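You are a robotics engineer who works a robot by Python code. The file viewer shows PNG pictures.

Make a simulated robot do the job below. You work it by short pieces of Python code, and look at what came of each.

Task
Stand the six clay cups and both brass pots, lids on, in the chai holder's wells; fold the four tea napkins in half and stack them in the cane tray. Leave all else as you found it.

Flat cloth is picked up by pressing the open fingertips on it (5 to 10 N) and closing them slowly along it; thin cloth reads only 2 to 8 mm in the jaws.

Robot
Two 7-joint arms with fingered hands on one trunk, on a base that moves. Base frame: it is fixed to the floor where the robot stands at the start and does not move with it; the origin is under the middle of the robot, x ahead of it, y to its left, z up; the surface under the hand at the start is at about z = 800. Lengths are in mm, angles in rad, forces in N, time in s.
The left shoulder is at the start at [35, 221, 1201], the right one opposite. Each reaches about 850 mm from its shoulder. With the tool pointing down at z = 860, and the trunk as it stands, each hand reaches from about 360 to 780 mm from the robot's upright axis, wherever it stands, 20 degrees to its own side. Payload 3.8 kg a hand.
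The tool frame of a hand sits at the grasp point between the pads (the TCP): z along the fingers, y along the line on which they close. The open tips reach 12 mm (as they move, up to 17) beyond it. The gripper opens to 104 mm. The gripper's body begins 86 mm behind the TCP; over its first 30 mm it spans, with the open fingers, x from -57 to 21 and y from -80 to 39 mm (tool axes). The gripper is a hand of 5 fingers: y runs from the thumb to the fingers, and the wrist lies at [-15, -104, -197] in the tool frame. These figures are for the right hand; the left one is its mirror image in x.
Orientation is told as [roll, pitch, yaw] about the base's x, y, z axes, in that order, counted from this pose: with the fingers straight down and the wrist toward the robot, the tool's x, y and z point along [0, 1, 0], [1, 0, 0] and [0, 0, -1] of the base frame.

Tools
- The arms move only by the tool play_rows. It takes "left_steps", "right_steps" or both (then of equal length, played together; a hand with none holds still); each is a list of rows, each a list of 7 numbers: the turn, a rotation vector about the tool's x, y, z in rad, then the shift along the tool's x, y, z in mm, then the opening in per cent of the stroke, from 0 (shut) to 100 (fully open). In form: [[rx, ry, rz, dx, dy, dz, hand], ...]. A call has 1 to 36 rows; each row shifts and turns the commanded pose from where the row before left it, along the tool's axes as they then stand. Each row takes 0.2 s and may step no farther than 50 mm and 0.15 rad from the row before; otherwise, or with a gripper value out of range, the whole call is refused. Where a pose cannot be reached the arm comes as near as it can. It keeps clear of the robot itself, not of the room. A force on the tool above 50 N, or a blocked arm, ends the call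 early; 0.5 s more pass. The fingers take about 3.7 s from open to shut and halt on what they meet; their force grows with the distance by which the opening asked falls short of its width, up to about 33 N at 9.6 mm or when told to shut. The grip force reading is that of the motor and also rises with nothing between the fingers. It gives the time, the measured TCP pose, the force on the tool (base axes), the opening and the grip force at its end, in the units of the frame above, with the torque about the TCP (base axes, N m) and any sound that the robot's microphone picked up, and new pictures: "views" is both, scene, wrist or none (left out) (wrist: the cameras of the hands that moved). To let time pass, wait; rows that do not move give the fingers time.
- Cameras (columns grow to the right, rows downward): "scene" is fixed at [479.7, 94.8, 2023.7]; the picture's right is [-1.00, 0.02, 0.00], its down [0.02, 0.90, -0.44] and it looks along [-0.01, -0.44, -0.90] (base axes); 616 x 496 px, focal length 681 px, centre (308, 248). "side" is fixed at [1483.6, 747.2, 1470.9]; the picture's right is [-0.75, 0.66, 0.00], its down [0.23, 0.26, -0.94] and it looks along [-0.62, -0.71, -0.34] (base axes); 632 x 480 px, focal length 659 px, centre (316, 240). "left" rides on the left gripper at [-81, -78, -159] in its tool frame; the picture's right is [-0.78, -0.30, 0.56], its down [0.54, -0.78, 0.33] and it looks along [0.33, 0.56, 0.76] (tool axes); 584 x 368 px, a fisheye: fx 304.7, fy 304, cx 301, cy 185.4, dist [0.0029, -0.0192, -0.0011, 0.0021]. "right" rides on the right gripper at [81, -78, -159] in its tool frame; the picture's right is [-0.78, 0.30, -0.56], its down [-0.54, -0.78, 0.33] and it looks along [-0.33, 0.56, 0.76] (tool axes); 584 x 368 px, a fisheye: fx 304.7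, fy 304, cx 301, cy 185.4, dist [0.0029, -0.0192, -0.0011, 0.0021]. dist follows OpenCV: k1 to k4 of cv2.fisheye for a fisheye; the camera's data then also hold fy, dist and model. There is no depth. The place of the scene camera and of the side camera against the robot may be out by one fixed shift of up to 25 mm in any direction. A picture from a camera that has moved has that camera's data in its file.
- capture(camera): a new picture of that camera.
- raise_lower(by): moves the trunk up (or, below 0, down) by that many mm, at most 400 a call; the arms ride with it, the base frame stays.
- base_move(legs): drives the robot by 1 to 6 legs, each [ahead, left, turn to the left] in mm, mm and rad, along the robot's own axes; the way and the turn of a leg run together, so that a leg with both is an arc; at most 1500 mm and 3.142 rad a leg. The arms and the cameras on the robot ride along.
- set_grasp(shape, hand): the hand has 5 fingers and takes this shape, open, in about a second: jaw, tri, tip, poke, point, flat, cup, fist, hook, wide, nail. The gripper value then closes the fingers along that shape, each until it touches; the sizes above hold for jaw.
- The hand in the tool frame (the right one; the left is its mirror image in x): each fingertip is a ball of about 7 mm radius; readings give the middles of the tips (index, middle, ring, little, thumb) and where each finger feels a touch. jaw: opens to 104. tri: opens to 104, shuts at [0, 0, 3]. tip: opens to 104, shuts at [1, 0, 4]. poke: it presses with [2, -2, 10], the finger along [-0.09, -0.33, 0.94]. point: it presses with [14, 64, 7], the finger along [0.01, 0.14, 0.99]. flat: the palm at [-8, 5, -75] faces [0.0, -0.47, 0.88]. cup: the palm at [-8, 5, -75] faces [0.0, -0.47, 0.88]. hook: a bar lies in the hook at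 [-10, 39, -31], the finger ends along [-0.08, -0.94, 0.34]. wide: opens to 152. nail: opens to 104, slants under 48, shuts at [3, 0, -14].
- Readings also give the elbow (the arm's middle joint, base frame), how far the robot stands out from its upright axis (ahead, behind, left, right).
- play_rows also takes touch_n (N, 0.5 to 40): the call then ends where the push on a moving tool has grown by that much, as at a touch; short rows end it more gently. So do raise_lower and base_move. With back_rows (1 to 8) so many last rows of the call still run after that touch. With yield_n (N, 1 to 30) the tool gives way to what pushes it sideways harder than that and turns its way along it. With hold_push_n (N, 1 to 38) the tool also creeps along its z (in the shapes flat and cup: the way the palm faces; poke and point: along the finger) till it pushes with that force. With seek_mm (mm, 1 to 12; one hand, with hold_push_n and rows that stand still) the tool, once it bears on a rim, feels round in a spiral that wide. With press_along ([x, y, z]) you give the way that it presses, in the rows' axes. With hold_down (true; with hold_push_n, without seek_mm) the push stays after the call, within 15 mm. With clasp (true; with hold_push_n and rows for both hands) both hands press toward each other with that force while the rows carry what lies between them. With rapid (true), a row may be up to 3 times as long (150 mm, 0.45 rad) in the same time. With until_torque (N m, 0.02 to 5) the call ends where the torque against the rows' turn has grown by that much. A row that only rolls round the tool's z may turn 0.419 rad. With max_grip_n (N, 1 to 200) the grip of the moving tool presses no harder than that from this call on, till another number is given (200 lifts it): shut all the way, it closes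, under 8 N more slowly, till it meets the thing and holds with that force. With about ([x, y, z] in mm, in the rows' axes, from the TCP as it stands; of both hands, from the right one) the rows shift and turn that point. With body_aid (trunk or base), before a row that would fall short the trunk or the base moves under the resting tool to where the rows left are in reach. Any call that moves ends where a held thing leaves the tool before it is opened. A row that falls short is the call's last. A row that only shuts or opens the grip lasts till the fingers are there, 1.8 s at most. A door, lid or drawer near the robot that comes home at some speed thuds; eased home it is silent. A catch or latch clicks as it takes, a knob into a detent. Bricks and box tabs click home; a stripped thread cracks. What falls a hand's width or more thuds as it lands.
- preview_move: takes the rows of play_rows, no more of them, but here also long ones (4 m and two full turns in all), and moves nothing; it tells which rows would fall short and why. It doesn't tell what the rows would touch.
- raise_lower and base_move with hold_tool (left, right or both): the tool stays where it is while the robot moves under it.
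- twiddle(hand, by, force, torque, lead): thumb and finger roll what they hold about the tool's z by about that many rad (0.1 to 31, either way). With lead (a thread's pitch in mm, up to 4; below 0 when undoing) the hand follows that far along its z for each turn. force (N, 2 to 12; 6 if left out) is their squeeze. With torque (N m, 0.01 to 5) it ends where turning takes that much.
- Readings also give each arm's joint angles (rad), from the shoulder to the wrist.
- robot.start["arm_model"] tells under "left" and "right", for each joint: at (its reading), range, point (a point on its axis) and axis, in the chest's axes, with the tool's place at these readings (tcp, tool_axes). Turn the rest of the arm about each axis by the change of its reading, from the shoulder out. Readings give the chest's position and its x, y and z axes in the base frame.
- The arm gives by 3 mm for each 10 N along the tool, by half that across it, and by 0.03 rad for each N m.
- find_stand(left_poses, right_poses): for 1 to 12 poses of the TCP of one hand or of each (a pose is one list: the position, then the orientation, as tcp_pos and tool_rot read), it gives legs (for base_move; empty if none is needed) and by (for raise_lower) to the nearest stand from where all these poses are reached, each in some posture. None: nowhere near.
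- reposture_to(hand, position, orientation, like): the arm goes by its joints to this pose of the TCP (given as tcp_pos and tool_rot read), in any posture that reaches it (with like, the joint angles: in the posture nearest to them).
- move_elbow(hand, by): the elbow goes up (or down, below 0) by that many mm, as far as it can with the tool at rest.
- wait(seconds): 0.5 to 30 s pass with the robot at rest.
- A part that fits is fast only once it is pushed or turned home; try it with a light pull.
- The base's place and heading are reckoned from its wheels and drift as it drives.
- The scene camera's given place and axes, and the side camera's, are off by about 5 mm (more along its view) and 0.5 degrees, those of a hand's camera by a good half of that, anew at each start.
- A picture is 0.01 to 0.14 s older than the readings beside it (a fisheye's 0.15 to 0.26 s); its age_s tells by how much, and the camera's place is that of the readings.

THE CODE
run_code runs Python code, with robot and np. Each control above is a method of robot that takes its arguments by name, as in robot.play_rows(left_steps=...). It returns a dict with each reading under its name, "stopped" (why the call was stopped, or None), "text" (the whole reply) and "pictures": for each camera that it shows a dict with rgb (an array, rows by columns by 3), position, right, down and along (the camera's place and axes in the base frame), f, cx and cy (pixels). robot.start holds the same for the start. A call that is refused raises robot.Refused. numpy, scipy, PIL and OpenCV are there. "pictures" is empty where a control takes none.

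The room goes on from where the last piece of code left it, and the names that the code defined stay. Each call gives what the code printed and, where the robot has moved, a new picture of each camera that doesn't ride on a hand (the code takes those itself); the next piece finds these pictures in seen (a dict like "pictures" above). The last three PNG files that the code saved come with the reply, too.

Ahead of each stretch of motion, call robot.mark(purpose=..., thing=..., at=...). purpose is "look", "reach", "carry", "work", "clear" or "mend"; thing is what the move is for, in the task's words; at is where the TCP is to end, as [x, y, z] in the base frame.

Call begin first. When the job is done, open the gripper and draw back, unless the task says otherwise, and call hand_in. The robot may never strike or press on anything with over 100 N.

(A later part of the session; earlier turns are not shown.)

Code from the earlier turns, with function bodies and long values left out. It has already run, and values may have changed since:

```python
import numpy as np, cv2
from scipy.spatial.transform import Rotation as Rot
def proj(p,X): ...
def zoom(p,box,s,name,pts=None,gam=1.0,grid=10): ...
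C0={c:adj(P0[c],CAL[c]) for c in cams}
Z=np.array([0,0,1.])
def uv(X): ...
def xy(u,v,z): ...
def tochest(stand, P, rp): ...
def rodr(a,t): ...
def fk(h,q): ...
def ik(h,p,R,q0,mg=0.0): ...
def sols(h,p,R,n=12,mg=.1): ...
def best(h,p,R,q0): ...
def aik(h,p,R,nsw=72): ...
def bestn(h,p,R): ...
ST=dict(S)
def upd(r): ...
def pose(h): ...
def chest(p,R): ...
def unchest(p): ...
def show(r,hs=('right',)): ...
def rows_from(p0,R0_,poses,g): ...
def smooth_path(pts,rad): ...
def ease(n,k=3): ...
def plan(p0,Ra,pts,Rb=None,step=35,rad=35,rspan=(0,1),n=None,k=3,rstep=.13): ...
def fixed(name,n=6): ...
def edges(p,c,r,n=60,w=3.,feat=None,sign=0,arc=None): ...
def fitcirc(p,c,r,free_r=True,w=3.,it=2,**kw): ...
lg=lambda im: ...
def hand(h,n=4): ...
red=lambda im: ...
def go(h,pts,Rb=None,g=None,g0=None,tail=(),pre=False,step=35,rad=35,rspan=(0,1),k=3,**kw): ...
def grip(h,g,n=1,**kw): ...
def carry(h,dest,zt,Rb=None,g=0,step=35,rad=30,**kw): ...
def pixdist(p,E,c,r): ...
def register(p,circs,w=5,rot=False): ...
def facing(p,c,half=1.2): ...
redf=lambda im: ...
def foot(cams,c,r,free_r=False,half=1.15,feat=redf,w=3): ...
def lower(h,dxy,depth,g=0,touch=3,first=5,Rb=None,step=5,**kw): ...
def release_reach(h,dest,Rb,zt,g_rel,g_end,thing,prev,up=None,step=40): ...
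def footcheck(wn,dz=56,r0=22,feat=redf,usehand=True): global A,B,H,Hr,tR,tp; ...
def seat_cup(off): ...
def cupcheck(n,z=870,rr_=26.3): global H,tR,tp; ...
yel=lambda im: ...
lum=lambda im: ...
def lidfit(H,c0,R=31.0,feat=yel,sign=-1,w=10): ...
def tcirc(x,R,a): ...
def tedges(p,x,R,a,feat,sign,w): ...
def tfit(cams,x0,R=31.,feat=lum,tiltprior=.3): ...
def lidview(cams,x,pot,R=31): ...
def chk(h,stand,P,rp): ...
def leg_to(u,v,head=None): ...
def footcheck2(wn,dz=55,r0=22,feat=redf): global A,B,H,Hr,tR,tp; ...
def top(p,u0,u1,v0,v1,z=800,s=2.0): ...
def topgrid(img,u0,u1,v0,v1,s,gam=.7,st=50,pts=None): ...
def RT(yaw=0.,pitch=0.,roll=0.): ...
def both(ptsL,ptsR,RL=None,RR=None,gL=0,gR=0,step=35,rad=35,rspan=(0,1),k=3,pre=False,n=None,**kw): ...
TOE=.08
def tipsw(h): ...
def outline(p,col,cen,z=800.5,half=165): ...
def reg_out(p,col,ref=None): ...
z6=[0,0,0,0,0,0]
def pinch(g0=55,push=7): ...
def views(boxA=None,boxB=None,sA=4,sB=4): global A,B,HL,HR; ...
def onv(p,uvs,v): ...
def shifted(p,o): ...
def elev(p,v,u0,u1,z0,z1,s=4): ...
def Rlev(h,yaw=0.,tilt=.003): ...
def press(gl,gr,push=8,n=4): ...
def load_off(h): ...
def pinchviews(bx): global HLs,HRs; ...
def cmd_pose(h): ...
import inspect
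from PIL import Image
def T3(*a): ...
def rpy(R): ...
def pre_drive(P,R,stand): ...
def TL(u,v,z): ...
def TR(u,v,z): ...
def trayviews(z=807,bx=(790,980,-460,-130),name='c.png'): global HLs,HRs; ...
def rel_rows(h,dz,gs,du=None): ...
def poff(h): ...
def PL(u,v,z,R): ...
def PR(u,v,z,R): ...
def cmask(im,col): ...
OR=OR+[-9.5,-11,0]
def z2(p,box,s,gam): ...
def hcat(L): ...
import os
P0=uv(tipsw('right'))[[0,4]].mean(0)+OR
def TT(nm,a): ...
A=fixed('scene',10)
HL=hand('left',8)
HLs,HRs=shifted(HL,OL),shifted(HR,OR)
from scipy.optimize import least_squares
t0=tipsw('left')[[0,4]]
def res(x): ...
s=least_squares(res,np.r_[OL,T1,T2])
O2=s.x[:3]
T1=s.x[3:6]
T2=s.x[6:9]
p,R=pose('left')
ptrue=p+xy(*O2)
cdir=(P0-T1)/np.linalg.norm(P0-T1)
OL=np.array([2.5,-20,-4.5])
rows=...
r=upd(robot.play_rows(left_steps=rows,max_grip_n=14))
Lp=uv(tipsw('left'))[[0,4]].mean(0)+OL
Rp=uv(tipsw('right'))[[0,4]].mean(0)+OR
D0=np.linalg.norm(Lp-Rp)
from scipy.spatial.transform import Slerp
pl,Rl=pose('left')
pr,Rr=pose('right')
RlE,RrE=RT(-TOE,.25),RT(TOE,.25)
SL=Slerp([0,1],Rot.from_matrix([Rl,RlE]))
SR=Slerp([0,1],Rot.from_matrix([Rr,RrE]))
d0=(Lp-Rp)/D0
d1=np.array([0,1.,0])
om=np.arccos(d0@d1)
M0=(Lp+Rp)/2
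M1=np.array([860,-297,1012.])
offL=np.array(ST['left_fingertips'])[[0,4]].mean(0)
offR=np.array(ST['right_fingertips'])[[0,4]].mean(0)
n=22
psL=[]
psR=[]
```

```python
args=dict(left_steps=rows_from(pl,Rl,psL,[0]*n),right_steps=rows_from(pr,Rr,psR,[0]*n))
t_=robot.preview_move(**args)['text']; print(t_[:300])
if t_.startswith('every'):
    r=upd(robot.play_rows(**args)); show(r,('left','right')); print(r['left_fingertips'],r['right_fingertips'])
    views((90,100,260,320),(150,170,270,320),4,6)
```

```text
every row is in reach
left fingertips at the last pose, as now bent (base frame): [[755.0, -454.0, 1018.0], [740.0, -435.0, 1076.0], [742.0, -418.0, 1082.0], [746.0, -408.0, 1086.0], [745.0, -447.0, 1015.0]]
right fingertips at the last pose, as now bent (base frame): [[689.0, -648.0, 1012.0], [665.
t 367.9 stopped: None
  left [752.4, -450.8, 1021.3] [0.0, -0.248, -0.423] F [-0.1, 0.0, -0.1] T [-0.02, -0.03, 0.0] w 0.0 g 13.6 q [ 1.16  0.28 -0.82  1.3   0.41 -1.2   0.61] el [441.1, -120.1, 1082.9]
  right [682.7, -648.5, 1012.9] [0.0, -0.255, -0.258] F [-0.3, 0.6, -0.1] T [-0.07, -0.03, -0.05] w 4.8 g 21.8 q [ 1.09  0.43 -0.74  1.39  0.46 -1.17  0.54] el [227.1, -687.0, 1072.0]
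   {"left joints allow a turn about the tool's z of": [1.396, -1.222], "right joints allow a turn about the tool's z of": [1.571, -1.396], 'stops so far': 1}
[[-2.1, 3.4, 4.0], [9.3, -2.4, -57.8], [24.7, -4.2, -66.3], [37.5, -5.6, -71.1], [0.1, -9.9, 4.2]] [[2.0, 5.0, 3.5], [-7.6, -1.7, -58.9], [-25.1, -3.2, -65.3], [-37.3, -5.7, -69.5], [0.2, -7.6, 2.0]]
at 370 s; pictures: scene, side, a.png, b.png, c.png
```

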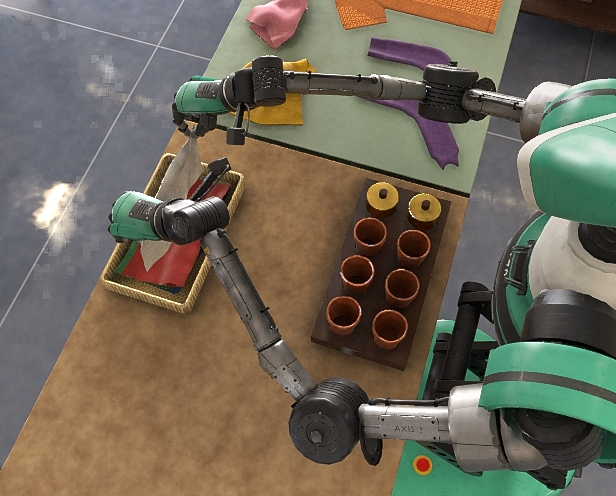

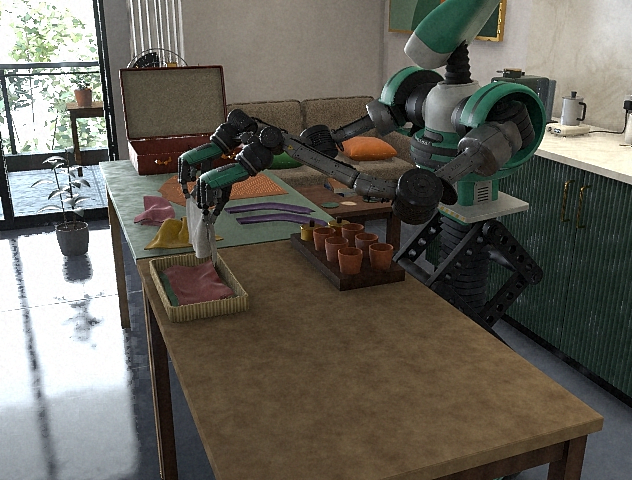

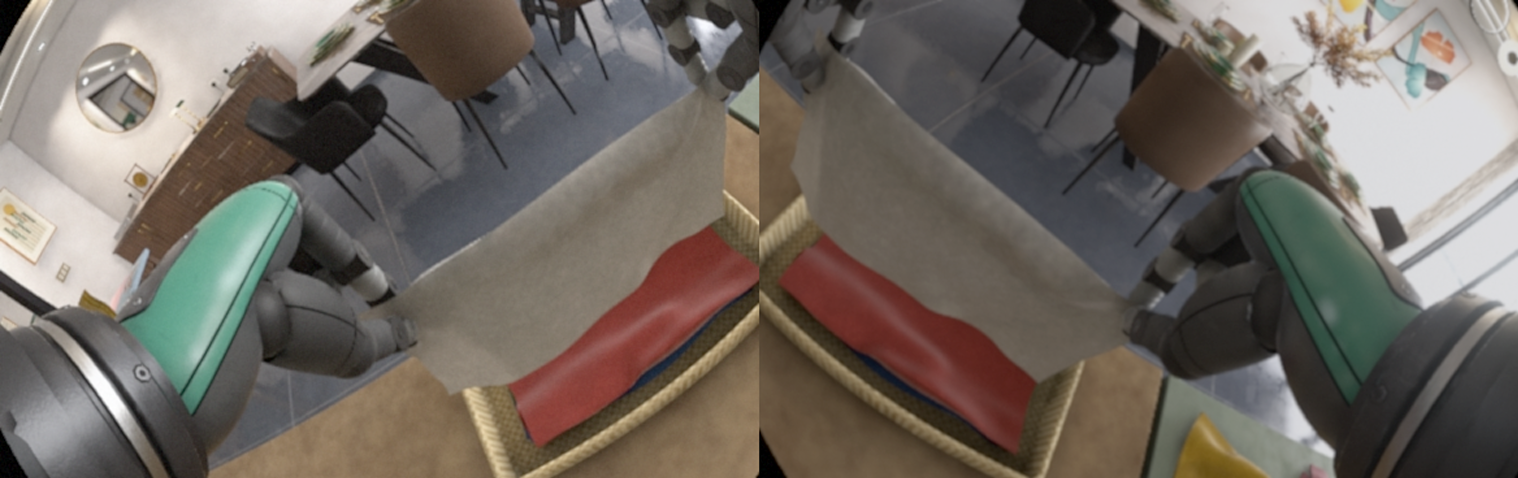

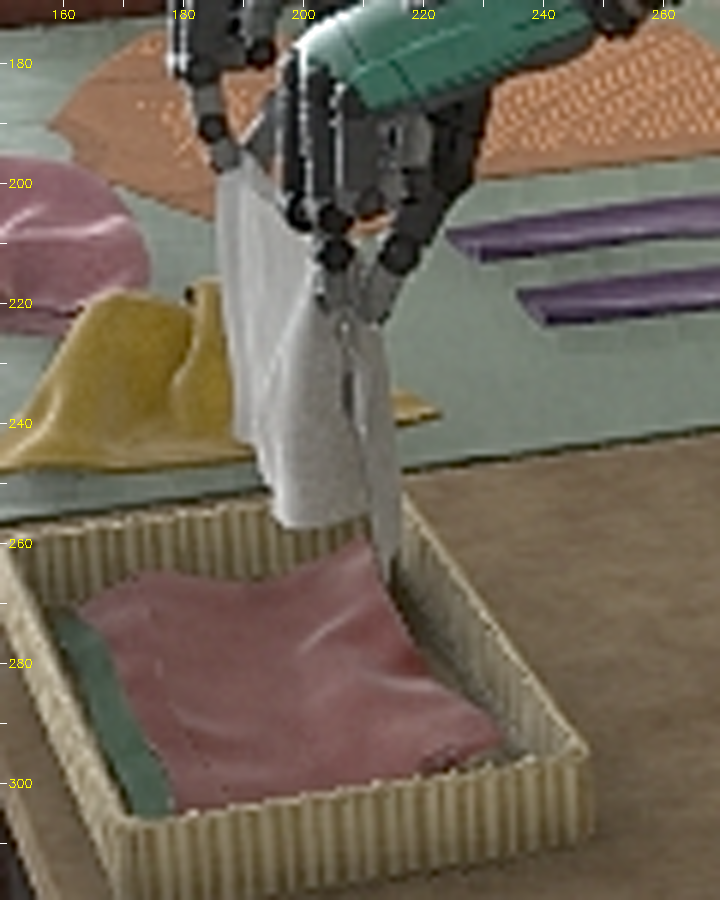

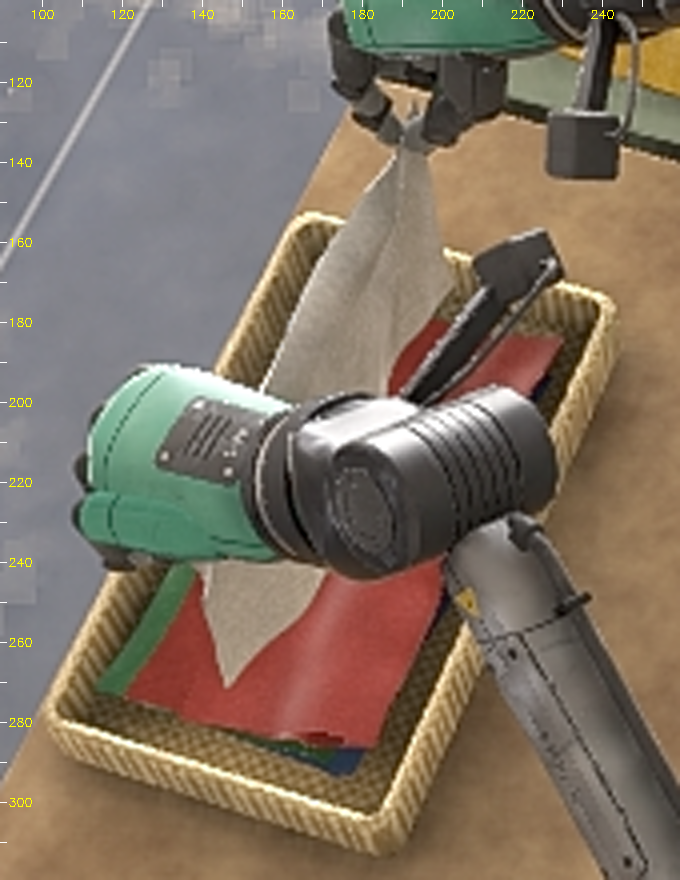

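```python
B=fixed('side',14);HL=hand('left',6);HR=hand('right',6)
zoom(B,(178,188,225,272),12,'a.png',gam=1.0); zoom(HL,(270,30,584,320),4,'b.png',gam=.7); zoom(HR,(0,10,320,320),4,'c.png',gam=.6)
OL=np.array([-0.5,-21.8,-2.6]); HLs,HRs=shifted(HL,OL),shifted(HR,OR)
print(uv(tipsw('left'))[[0,4]].mean(0)+OL,uv(tipsw('right'))[[0,4]].mean(0)+OR)
P0=uv(tipsw('left'))[[0,4]].mean(0)+OL
q=TT('Lnear',[(A,(146,271.5)),(B,(214,266)),(HLs,(450/1.3,393/1.3)),(HRs,((793-759)/1.3,168/1.3))])
q=TT('Rnear',[(A,(202.5,169)),(HLs,(724/1.3,214/1.3)),(HRs,((1037-759)/1.3,383/1.3))])
```

```text
[ 857.027 -196.293 1013.928] [ 860.913 -399.25  1012.111]
Lnear [[np.float64(1.0), np.float64(-0.2)], [np.float64(0.3), np.float64(0.6)], [np.float64(0.2), np.float64(-0.8)], [np.float64(0.5), np.float64(-2.2)]] [ 863.1 -160.4  910.8] d 109.0 | A [[147. 271.]] B [[214. 267.]] L [[346. 302.]] R [[ 27. 127.]]
Rnear [[np.float64(0.4), np.float64(0.4)], [np.float64(0.0), np.float64(-0.0)], [np.float64(0.8), np.float64(-0.8)]] [ 854.6 -397.9  899.3] d 232.0 | A [[203. 169.]] B [[196. 237.]] L [[557. 165.]] R [[215. 294.]]
at 377 s; pictures: a.png, b.png, c.png
```

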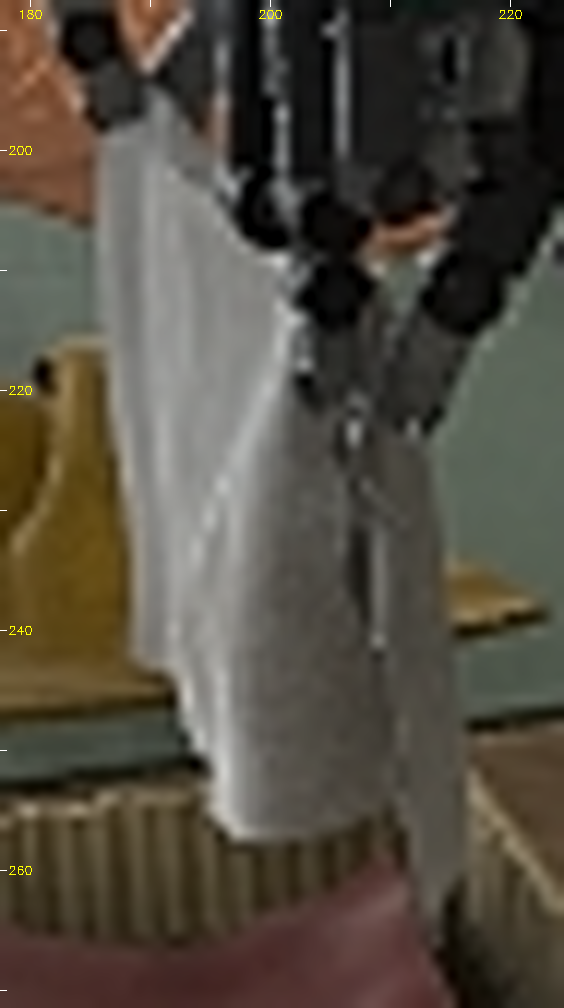

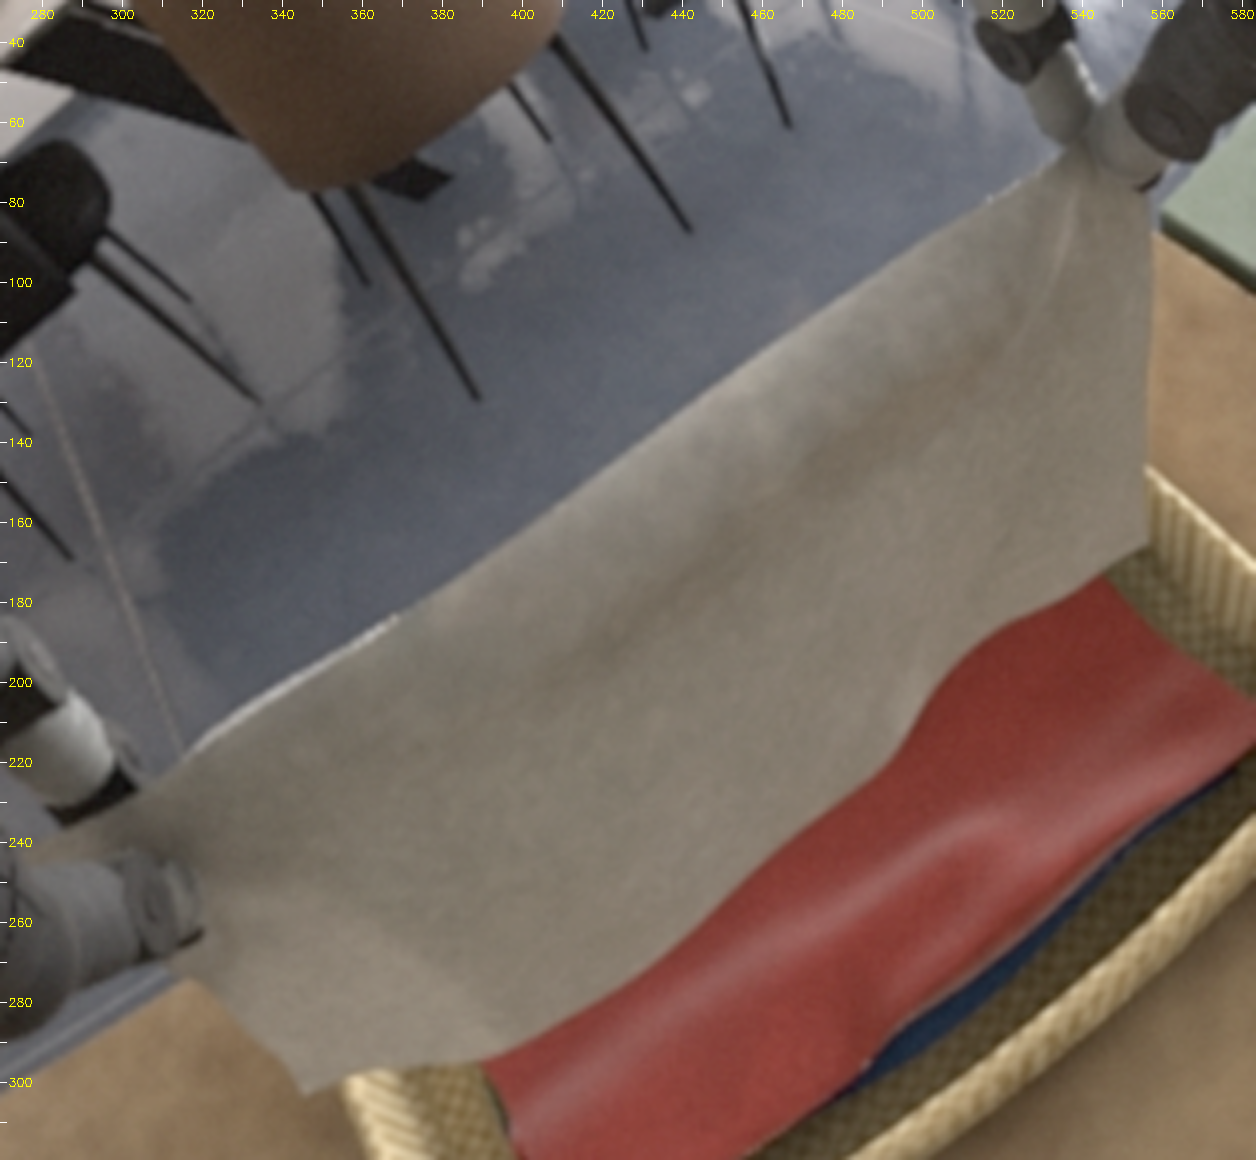

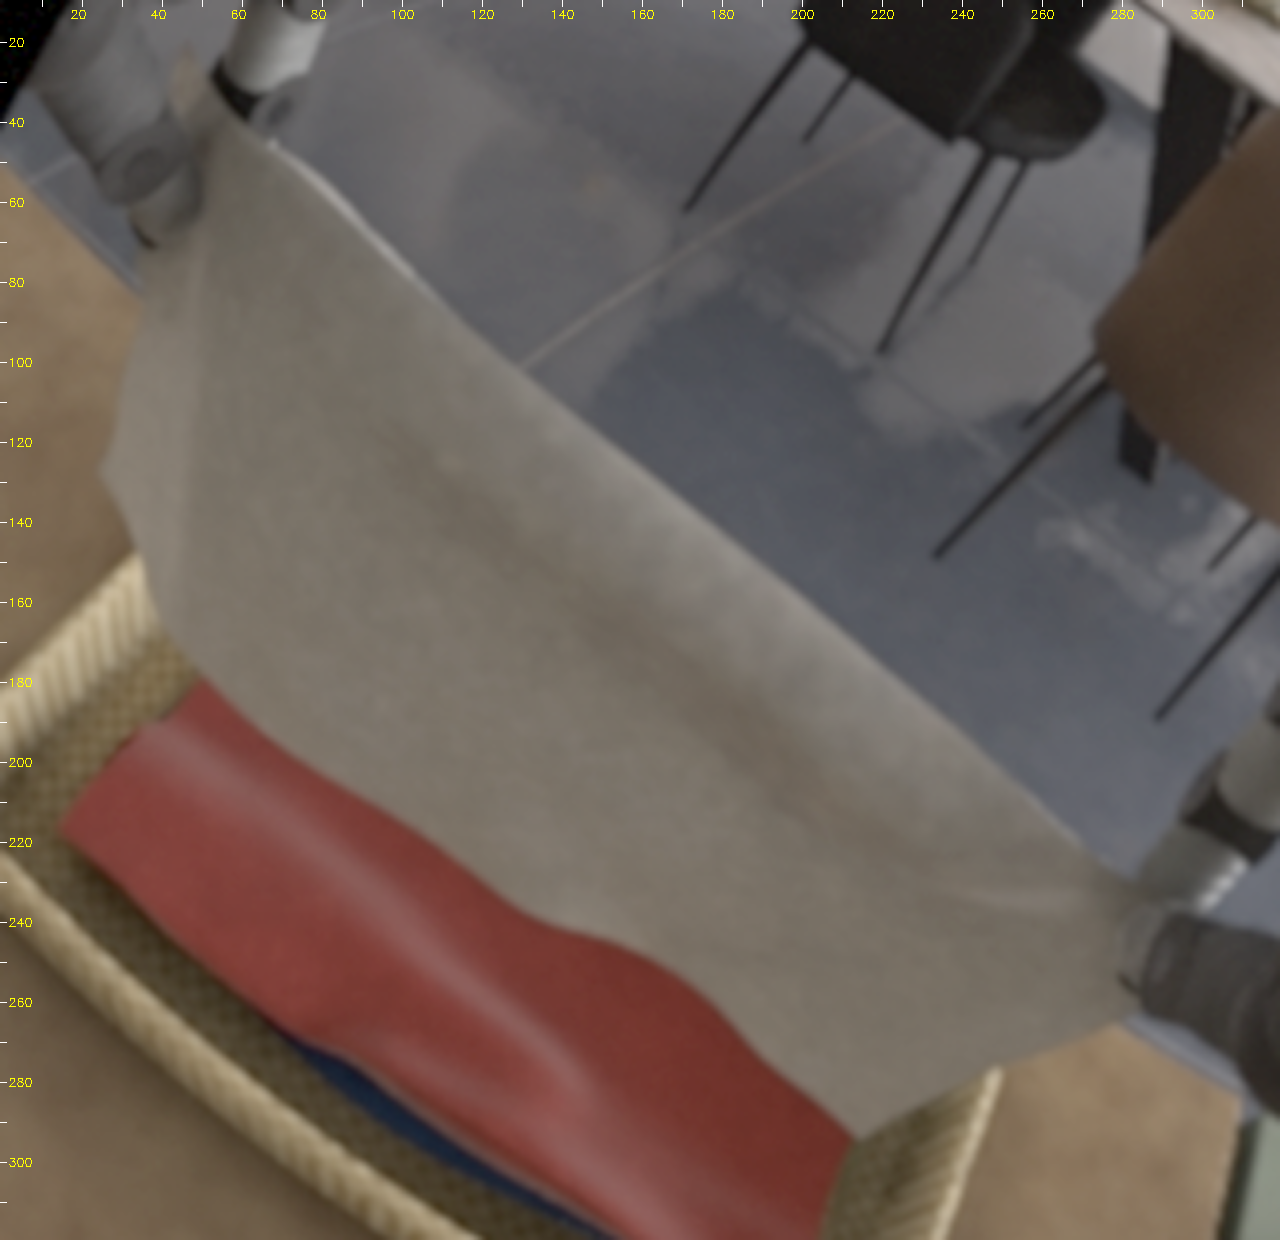

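```python
def PLc(u,v,z,R): return TL(u,v,z)-R@offL
def PRc(u,v,z,R): return TR(u,v,z)-R@offR
vl,vr=-203,-407
Rl0,Rr0=RT(-TOE,.4),RT(TOE,.4)
robot.mark(purpose='carry',thing='white tea napkin',at=[float(x) for x in xy(840,-300,848)])
a=([PLc(905,vl+3,985,Rl0),PLc(930,vl,955,Rl0),PLc(930,vl,926,Rl0),PLc(912,vl,908,Rl0)],[PRc(910,vr+3,992,Rr0),PRc(939,vr,968,Rr0),PRc(939,vr,940,Rr0),PRc(921,vr,918,Rr0)],Rl0,Rr0)
n_,t_=both(*a,step=10,rad=12,rspan=(0,.55),pre=True); print(n_,t_[:200])
if t_.startswith('every'):
    r=both(*a,step=10,rad=12,rspan=(0,.55)); print(r['left_fingertips'])
    views((90,130,260,320),(140,200,250,320),4,7)
```

```text
17 every row is in reach
left fingertips at the last pose, as now bent (base frame): [[805.0, -478.0, 913.0], [783.0, -457.0, 968.0], [785.0, -440.0, 975.0], [786.0, -427.0, 979.0], [795.0, -472.0, 908.0
t 380.8 stopped: None
  left [801.9, -475.1, 915.2] [0.001, -0.403, -0.415] F [-0.3, 0.5, -0.2] T [-0.07, -0.05, -0.05] w 0.0 g 13.8 q [ 1.09  0.17 -0.89  0.95  0.17 -0.73  0.74] el [423.8, -151.0, 1058.1]
  right [737.0, -676.4, 918.4] [0.0, -0.393, -0.263] F [0.0, 0.3, 0.0] T [-0.03, 0.03, -0.03] w 4.8 g 21.7 q [ 1.02  0.31 -0.76  1.03  0.29 -0.72  0.55] el [237.2, -654.8, 1048.8]
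   {"left joints allow a turn about the tool's z of": [0.524, -0.873], "right joints allow a turn about the tool's z of": [1.047, -0.873], 'stops so far': 1}
[[-2.1, 3.4, 4.0], [9.3, -2.4, -57.8], [24.7, -4.2, -66.3], [37.5, -5.6, -71.1], [0.1, -9.9, 4.2]]
at 381 s; pictures: scene, side, a.png, b.png, c.png
```

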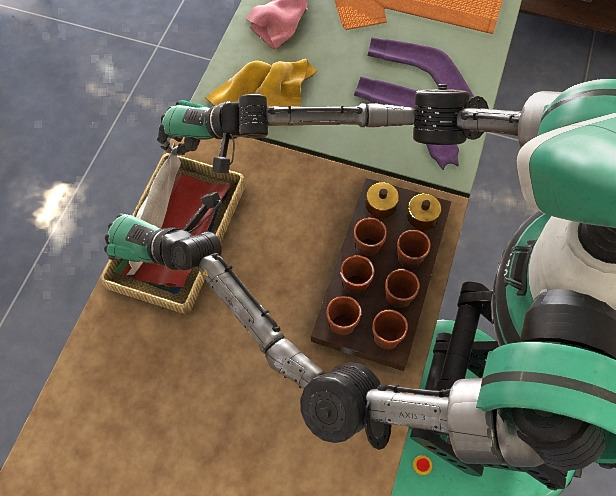

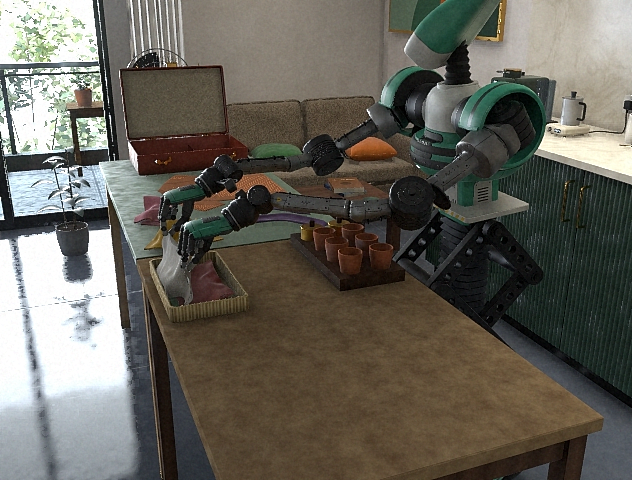

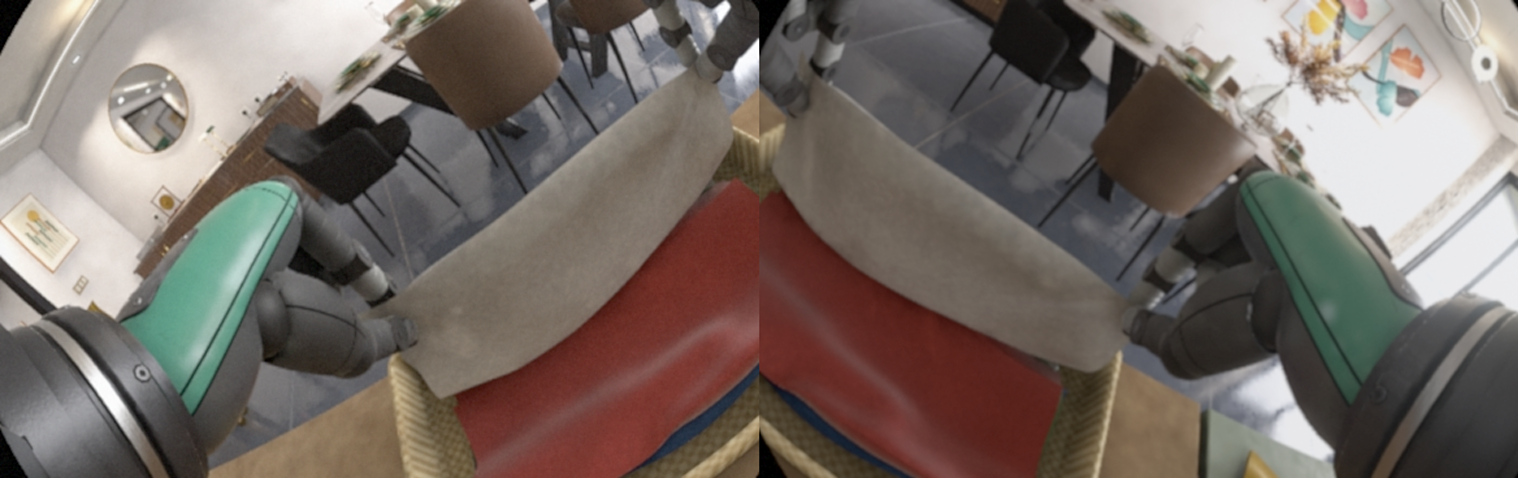

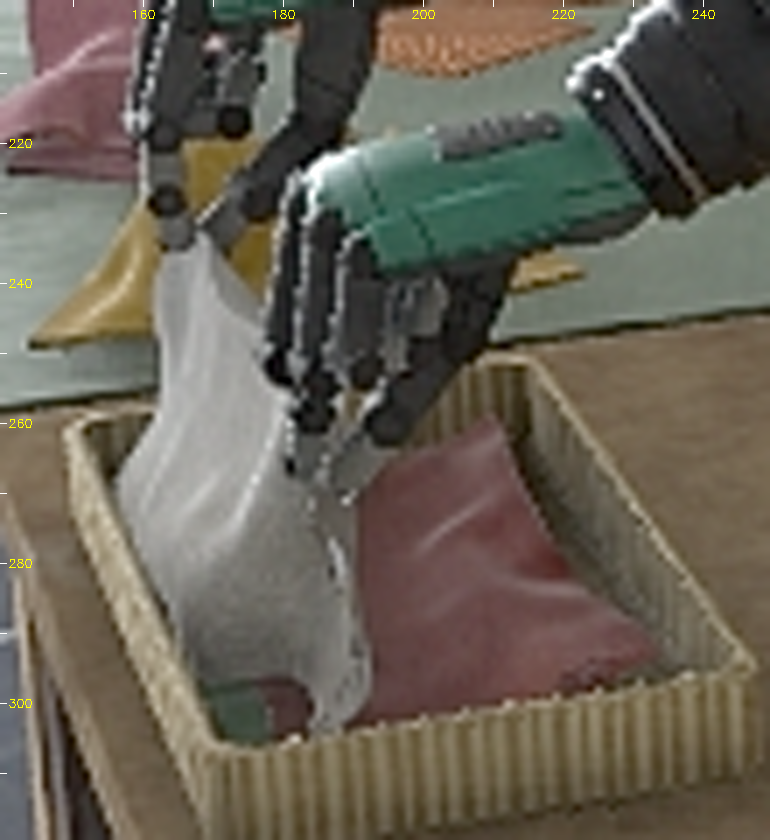

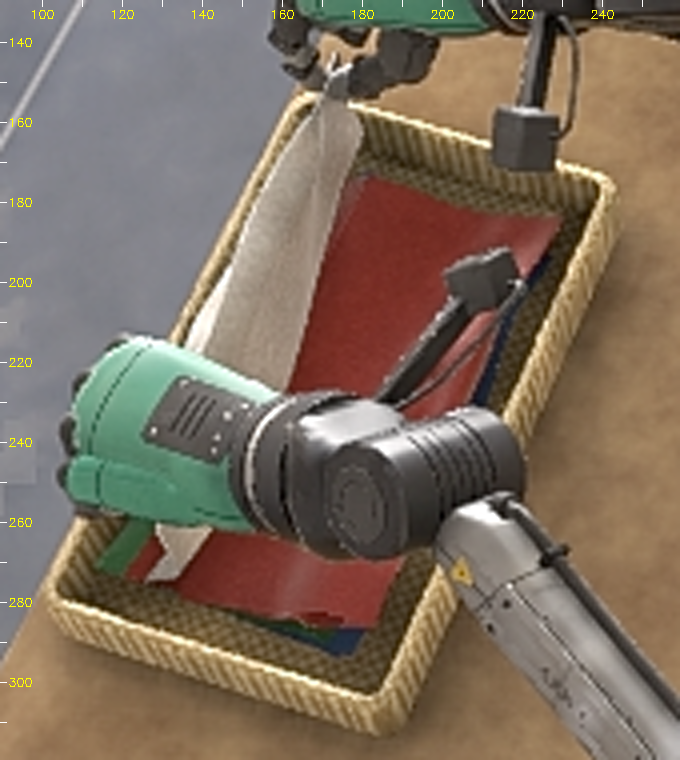

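```python
R1l,R1r=RT(-TOE,.15),RT(TOE,.15)
a=([PLc(878,vl+2,878,RT(-TOE,.28)),PLc(841,vl+4,848,R1l)],[PRc(880,vr,884,RT(TOE,.28)),PRc(838,vr+1,847,R1r)],R1l,R1r)
n_,t_=both(*a,step=9,rad=10,pre=True); print(n_,t_[:200])
if t_.startswith('every'):
    r=both(*a,step=9,rad=10)
    views((90,130,260,320),(140,200,250,320),4,7); trayviews(826)
```

```text
15 every row is in reach
left fingertips at the last pose, as now bent (base frame): [[739.0, -451.0, 852.0], [731.0, -435.0, 913.0], [735.0, -419.0, 921.0], [737.0, -407.0, 925.0], [728.0, -444.0, 850.0
t 384.7 stopped: None
  left [736.4, -447.9, 855.9] [0.002, -0.148, -0.42] F [-0.3, 0.0, -0.7] T [-0.06, -0.01, -0.03] w 0.0 g 14.1 q [ 0.98  0.24 -0.89  1.13  0.32 -0.97  0.65] el [413.0, -125.1, 1033.0]
  right [659.2, -648.0, 847.5] [-0.002, -0.155, -0.26] F [0.1, 0.6, -0.3] T [-0.02, -0.04, -0.02] w 4.8 g 22.0 q [ 0.88  0.41 -0.8   1.26  0.38 -0.94  0.58] el [198.9, -671.9, 1021.0]
   {"left joints allow a turn about the tool's z of": [1.047, -1.047], "right joints allow a turn about the tool's z of": [1.396, -1.222], 'stops so far': 1}
at 387 s; pictures: scene, side, a.png, b.png, c.png
```

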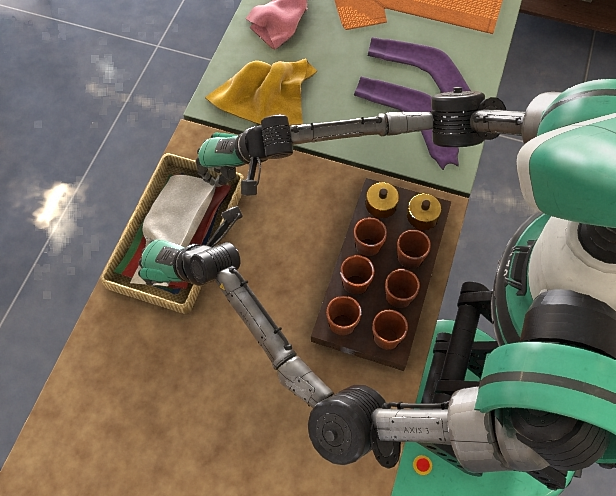

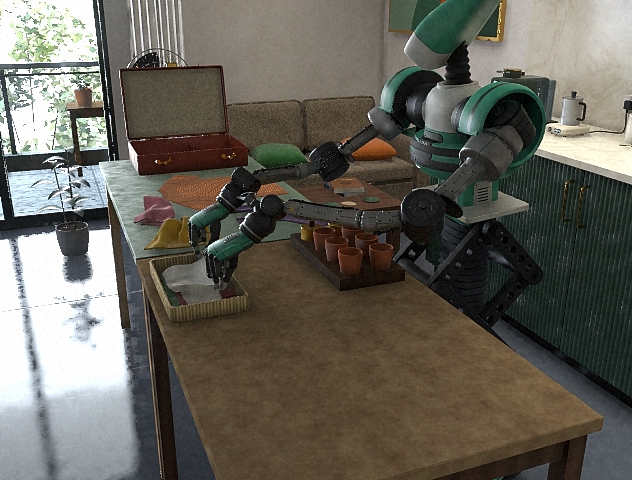

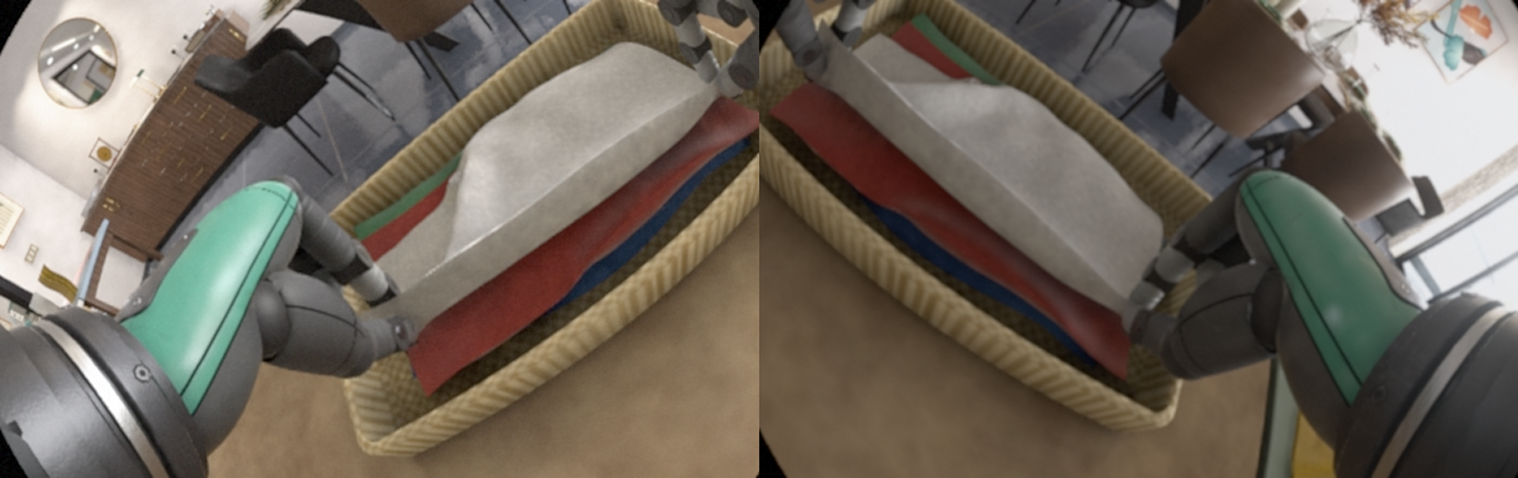

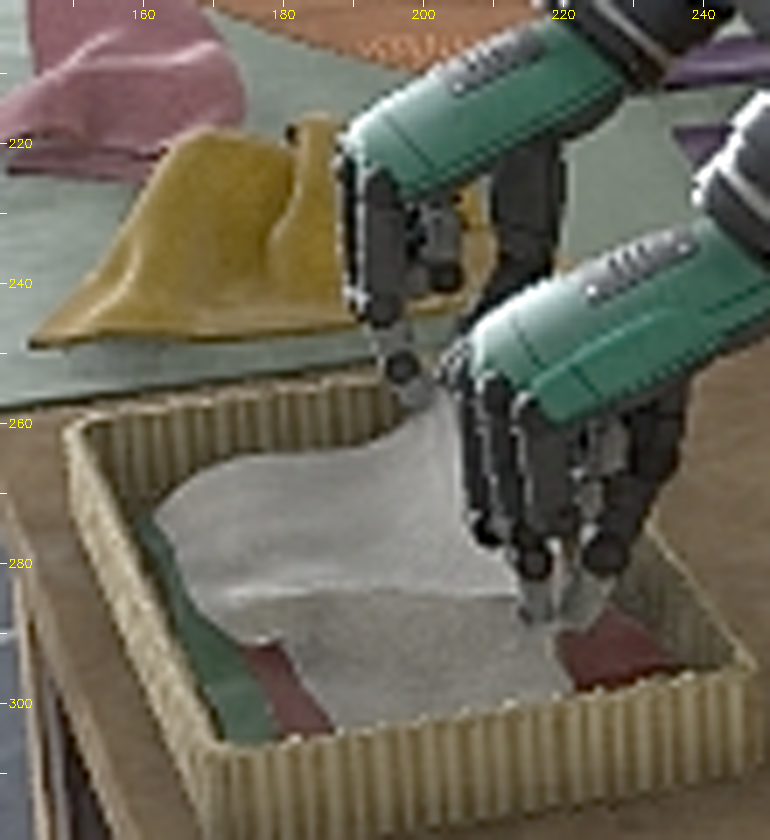

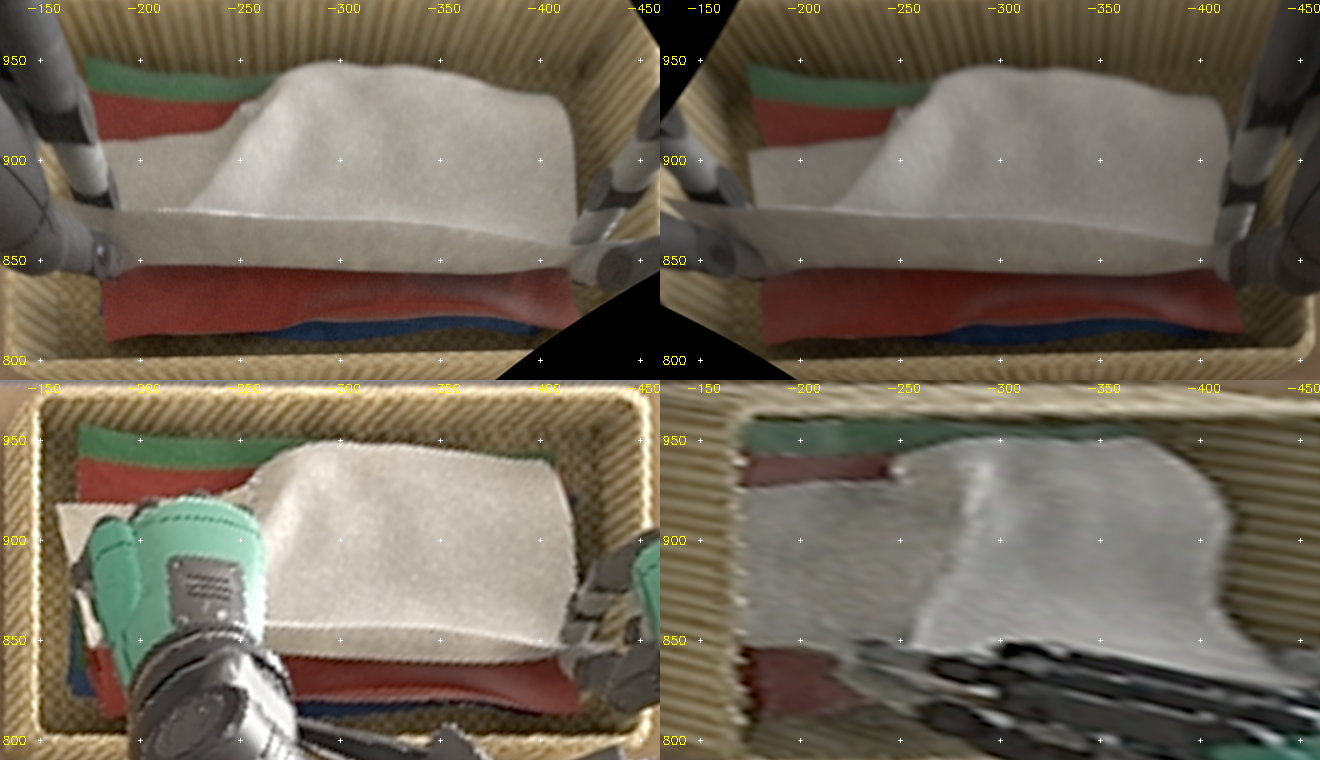

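```python
robot.mark(purpose='clear',thing='white tea napkin',at=[float(x) for x in xy(845,-300,905)])
dz=[0,0,.5,1,2,6,12,15,15]; gs=[26]*9
r=upd(robot.play_rows(left_steps=rel_rows('left',dz,gs,[2,3,3,2,0,0,0,0,0]),right_steps=rel_rows('right',dz,gs,[0,0,0,0,0,0,0,0,0]))); show(r,('left','right'))
views((90,130,260,320),(140,200,250,320),4,7); trayviews(826)
```

```text
t 389.1 stopped: None
  left [746.1, -450.8, 907.8] [0.0, -0.148, -0.42] F [-0.4, 0.6, -0.3] T [-0.1, -0.06, -0.03] w 29.0 g 0.0 q [ 1.05  0.23 -0.85  1.15  0.37 -1.07  0.61] el [424.0, -130.0, 1051.1]
  right [659.9, -648.1, 898.8] [-0.002, -0.157, -0.26] F [-0.2, 0.0, -0.4] T [0.0, -0.06, -0.01] w 28.0 g 0.0 q [ 0.93  0.44 -0.77  1.34  0.43 -1.06  0.56] el [204.1, -680.0, 1034.1]
   {"left joints allow a turn about the tool's z of": [1.047, -1.047], "right joints allow a turn about the tool's z of": [1.571, -1.396], 'stops so far': 1}
at 389 s; pictures: scene, side, a.png, b.png, c.png
```

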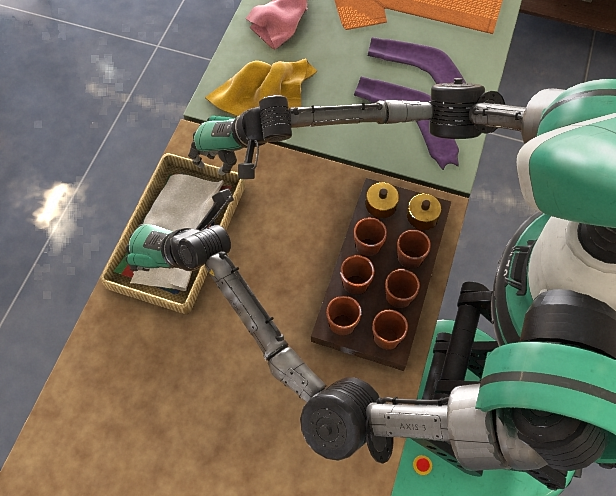

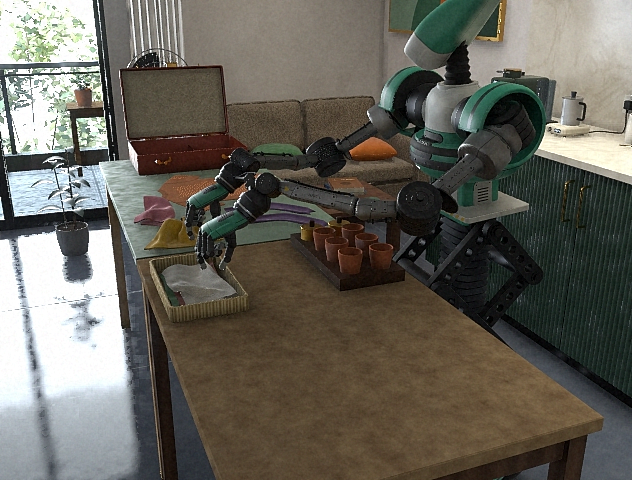

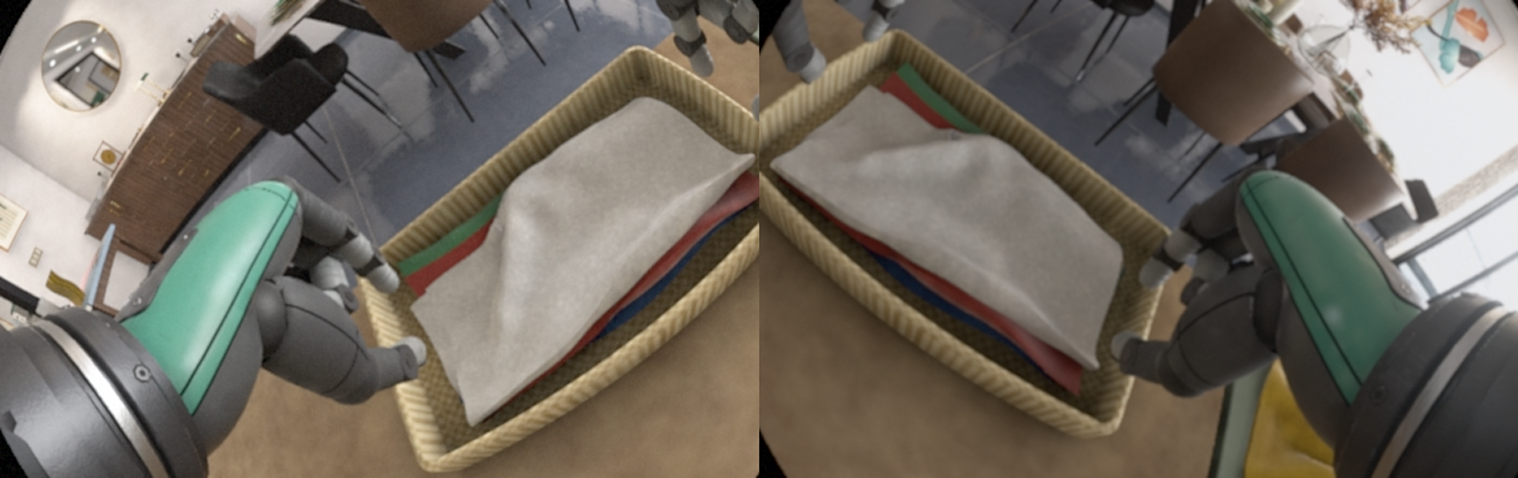

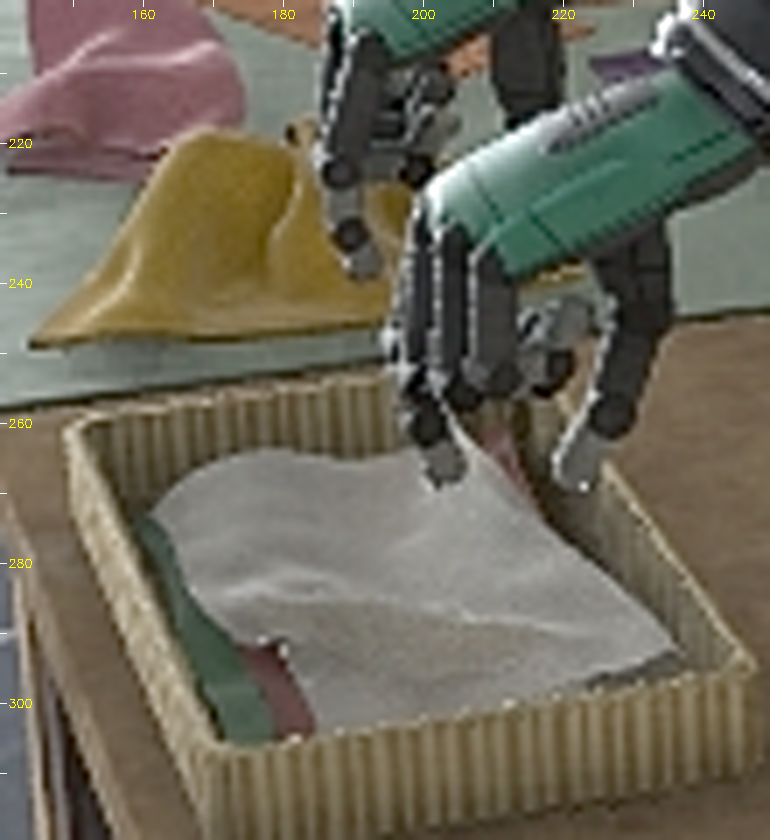

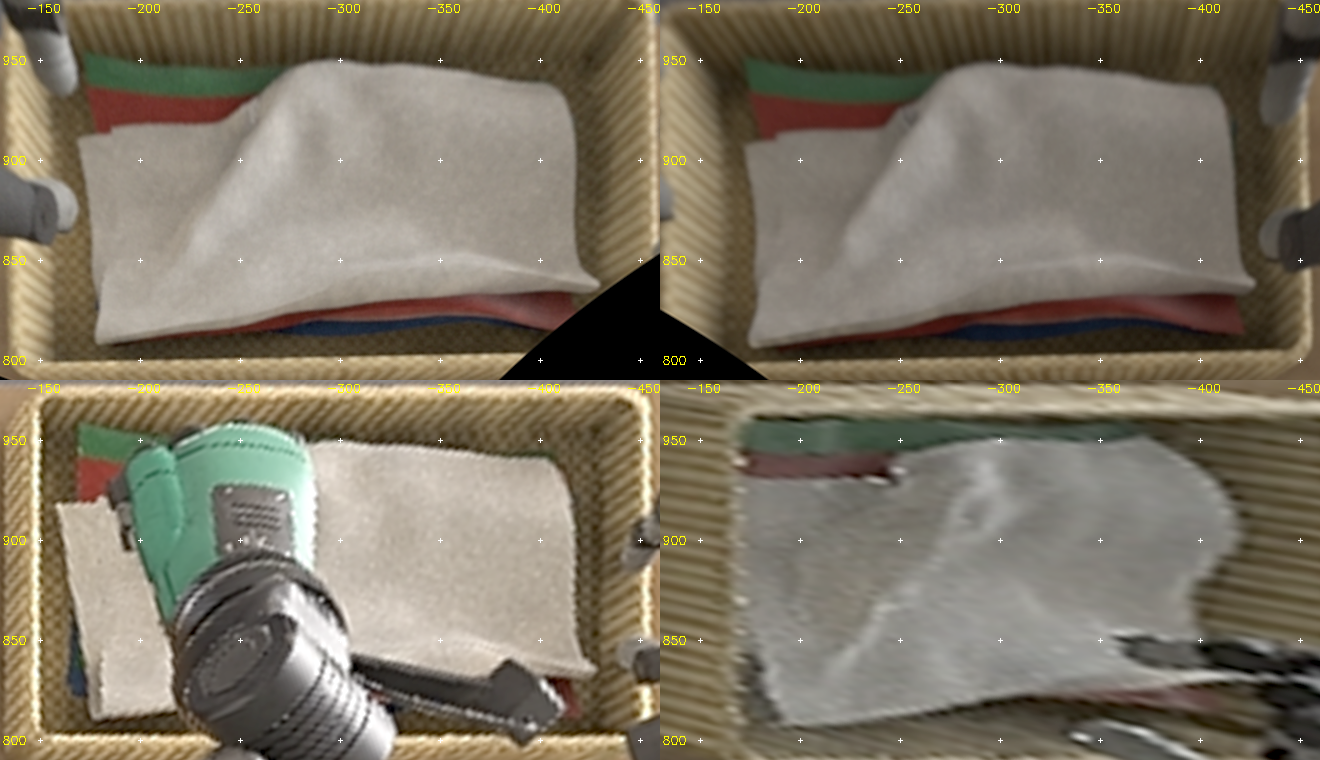

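```python
robot.mark(purpose='clear',thing='cane tray',at=[float(x) for x in xy(720,-290,1020)])
a=([TL(810,-150,975),TL(700,-20,1020)],[TR(810,-440,975),TR(700,-545,1020)],RT(0,.2),RT(0,.2),100,100)
n_,t_=both(*a,step=16,rad=60,pre=True); print(n_,t_[:200])
if t_.startswith('every'):
    r=both(*a,step=16,rad=60)
    if min(r['left_gripper_width'],r['right_gripper_width'])<95:
        r=upd(robot.wait(seconds=1)); print(r['left_gripper_width'],r['right_gripper_width'])
A=fixed('scene',12);B=fixed('side',12)
i1=hcat([z2(A,(95,145,255,320),5,.85),z2(A,(300,170,460,375),4,.75)])
i2=hcat([z2(B,(140,240,260,330),7,.8),z2(B,(280,205,415,300),6,.7)])
os.remove('t.png'); Image.fromarray(i1).save('a.png'); Image.fromarray(i2).save('b.png')
d=np.hstack([cv2.absdiff(A['rgb'],C0['scene']['rgb'])[:480],cv2.absdiff(B['rgb'],C0['side']['rgb'])]); Image.fromarray(np.clip(d.astype(int)*3,0,255).astype(np.uint8)).save('c.png')
```

```text
19 every row is in reach
left fingertips at the last pose, as now bent (base frame): [[682.0, -239.0, 1022.0], [652.0, -219.0, 1067.0], [653.0, -202.0, 1075.0], [655.0, -190.0, 1081.0], [642.0, -225.0, 1
t 393.7 stopped: None
  left [661.2, -232.0, 1021.6] [0.0, -0.199, -0.342] F [0.1, 0.4, 0.0] T [-0.06, 0.0, -0.05] w 93.2 g 0.0 q [ 0.73  0.98 -0.51  2.08  0.69 -1.32  0.71] el [367.9, 89.1, 1075.0]
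  right [482.8, -731.4, 1018.6] [0.002, -0.194, -0.335] F [0.0, 0.6, -0.3] T [-0.09, -0.04, -0.06] w 97.5 g 0.1 q [ 0.63  1.09 -0.42  2.08  0.76 -1.25  0.69] el [43.0, -783.0, 1088.9]
   {"left joints allow a turn about the tool's z of": [3.491, -2.269], "right joints allow a turn about the tool's z of": [1.047, -3.491], 'stops so far': 1}
93.2 97.5
at 398 s; pictures: scene, side, a.png, b.png, c.png
```

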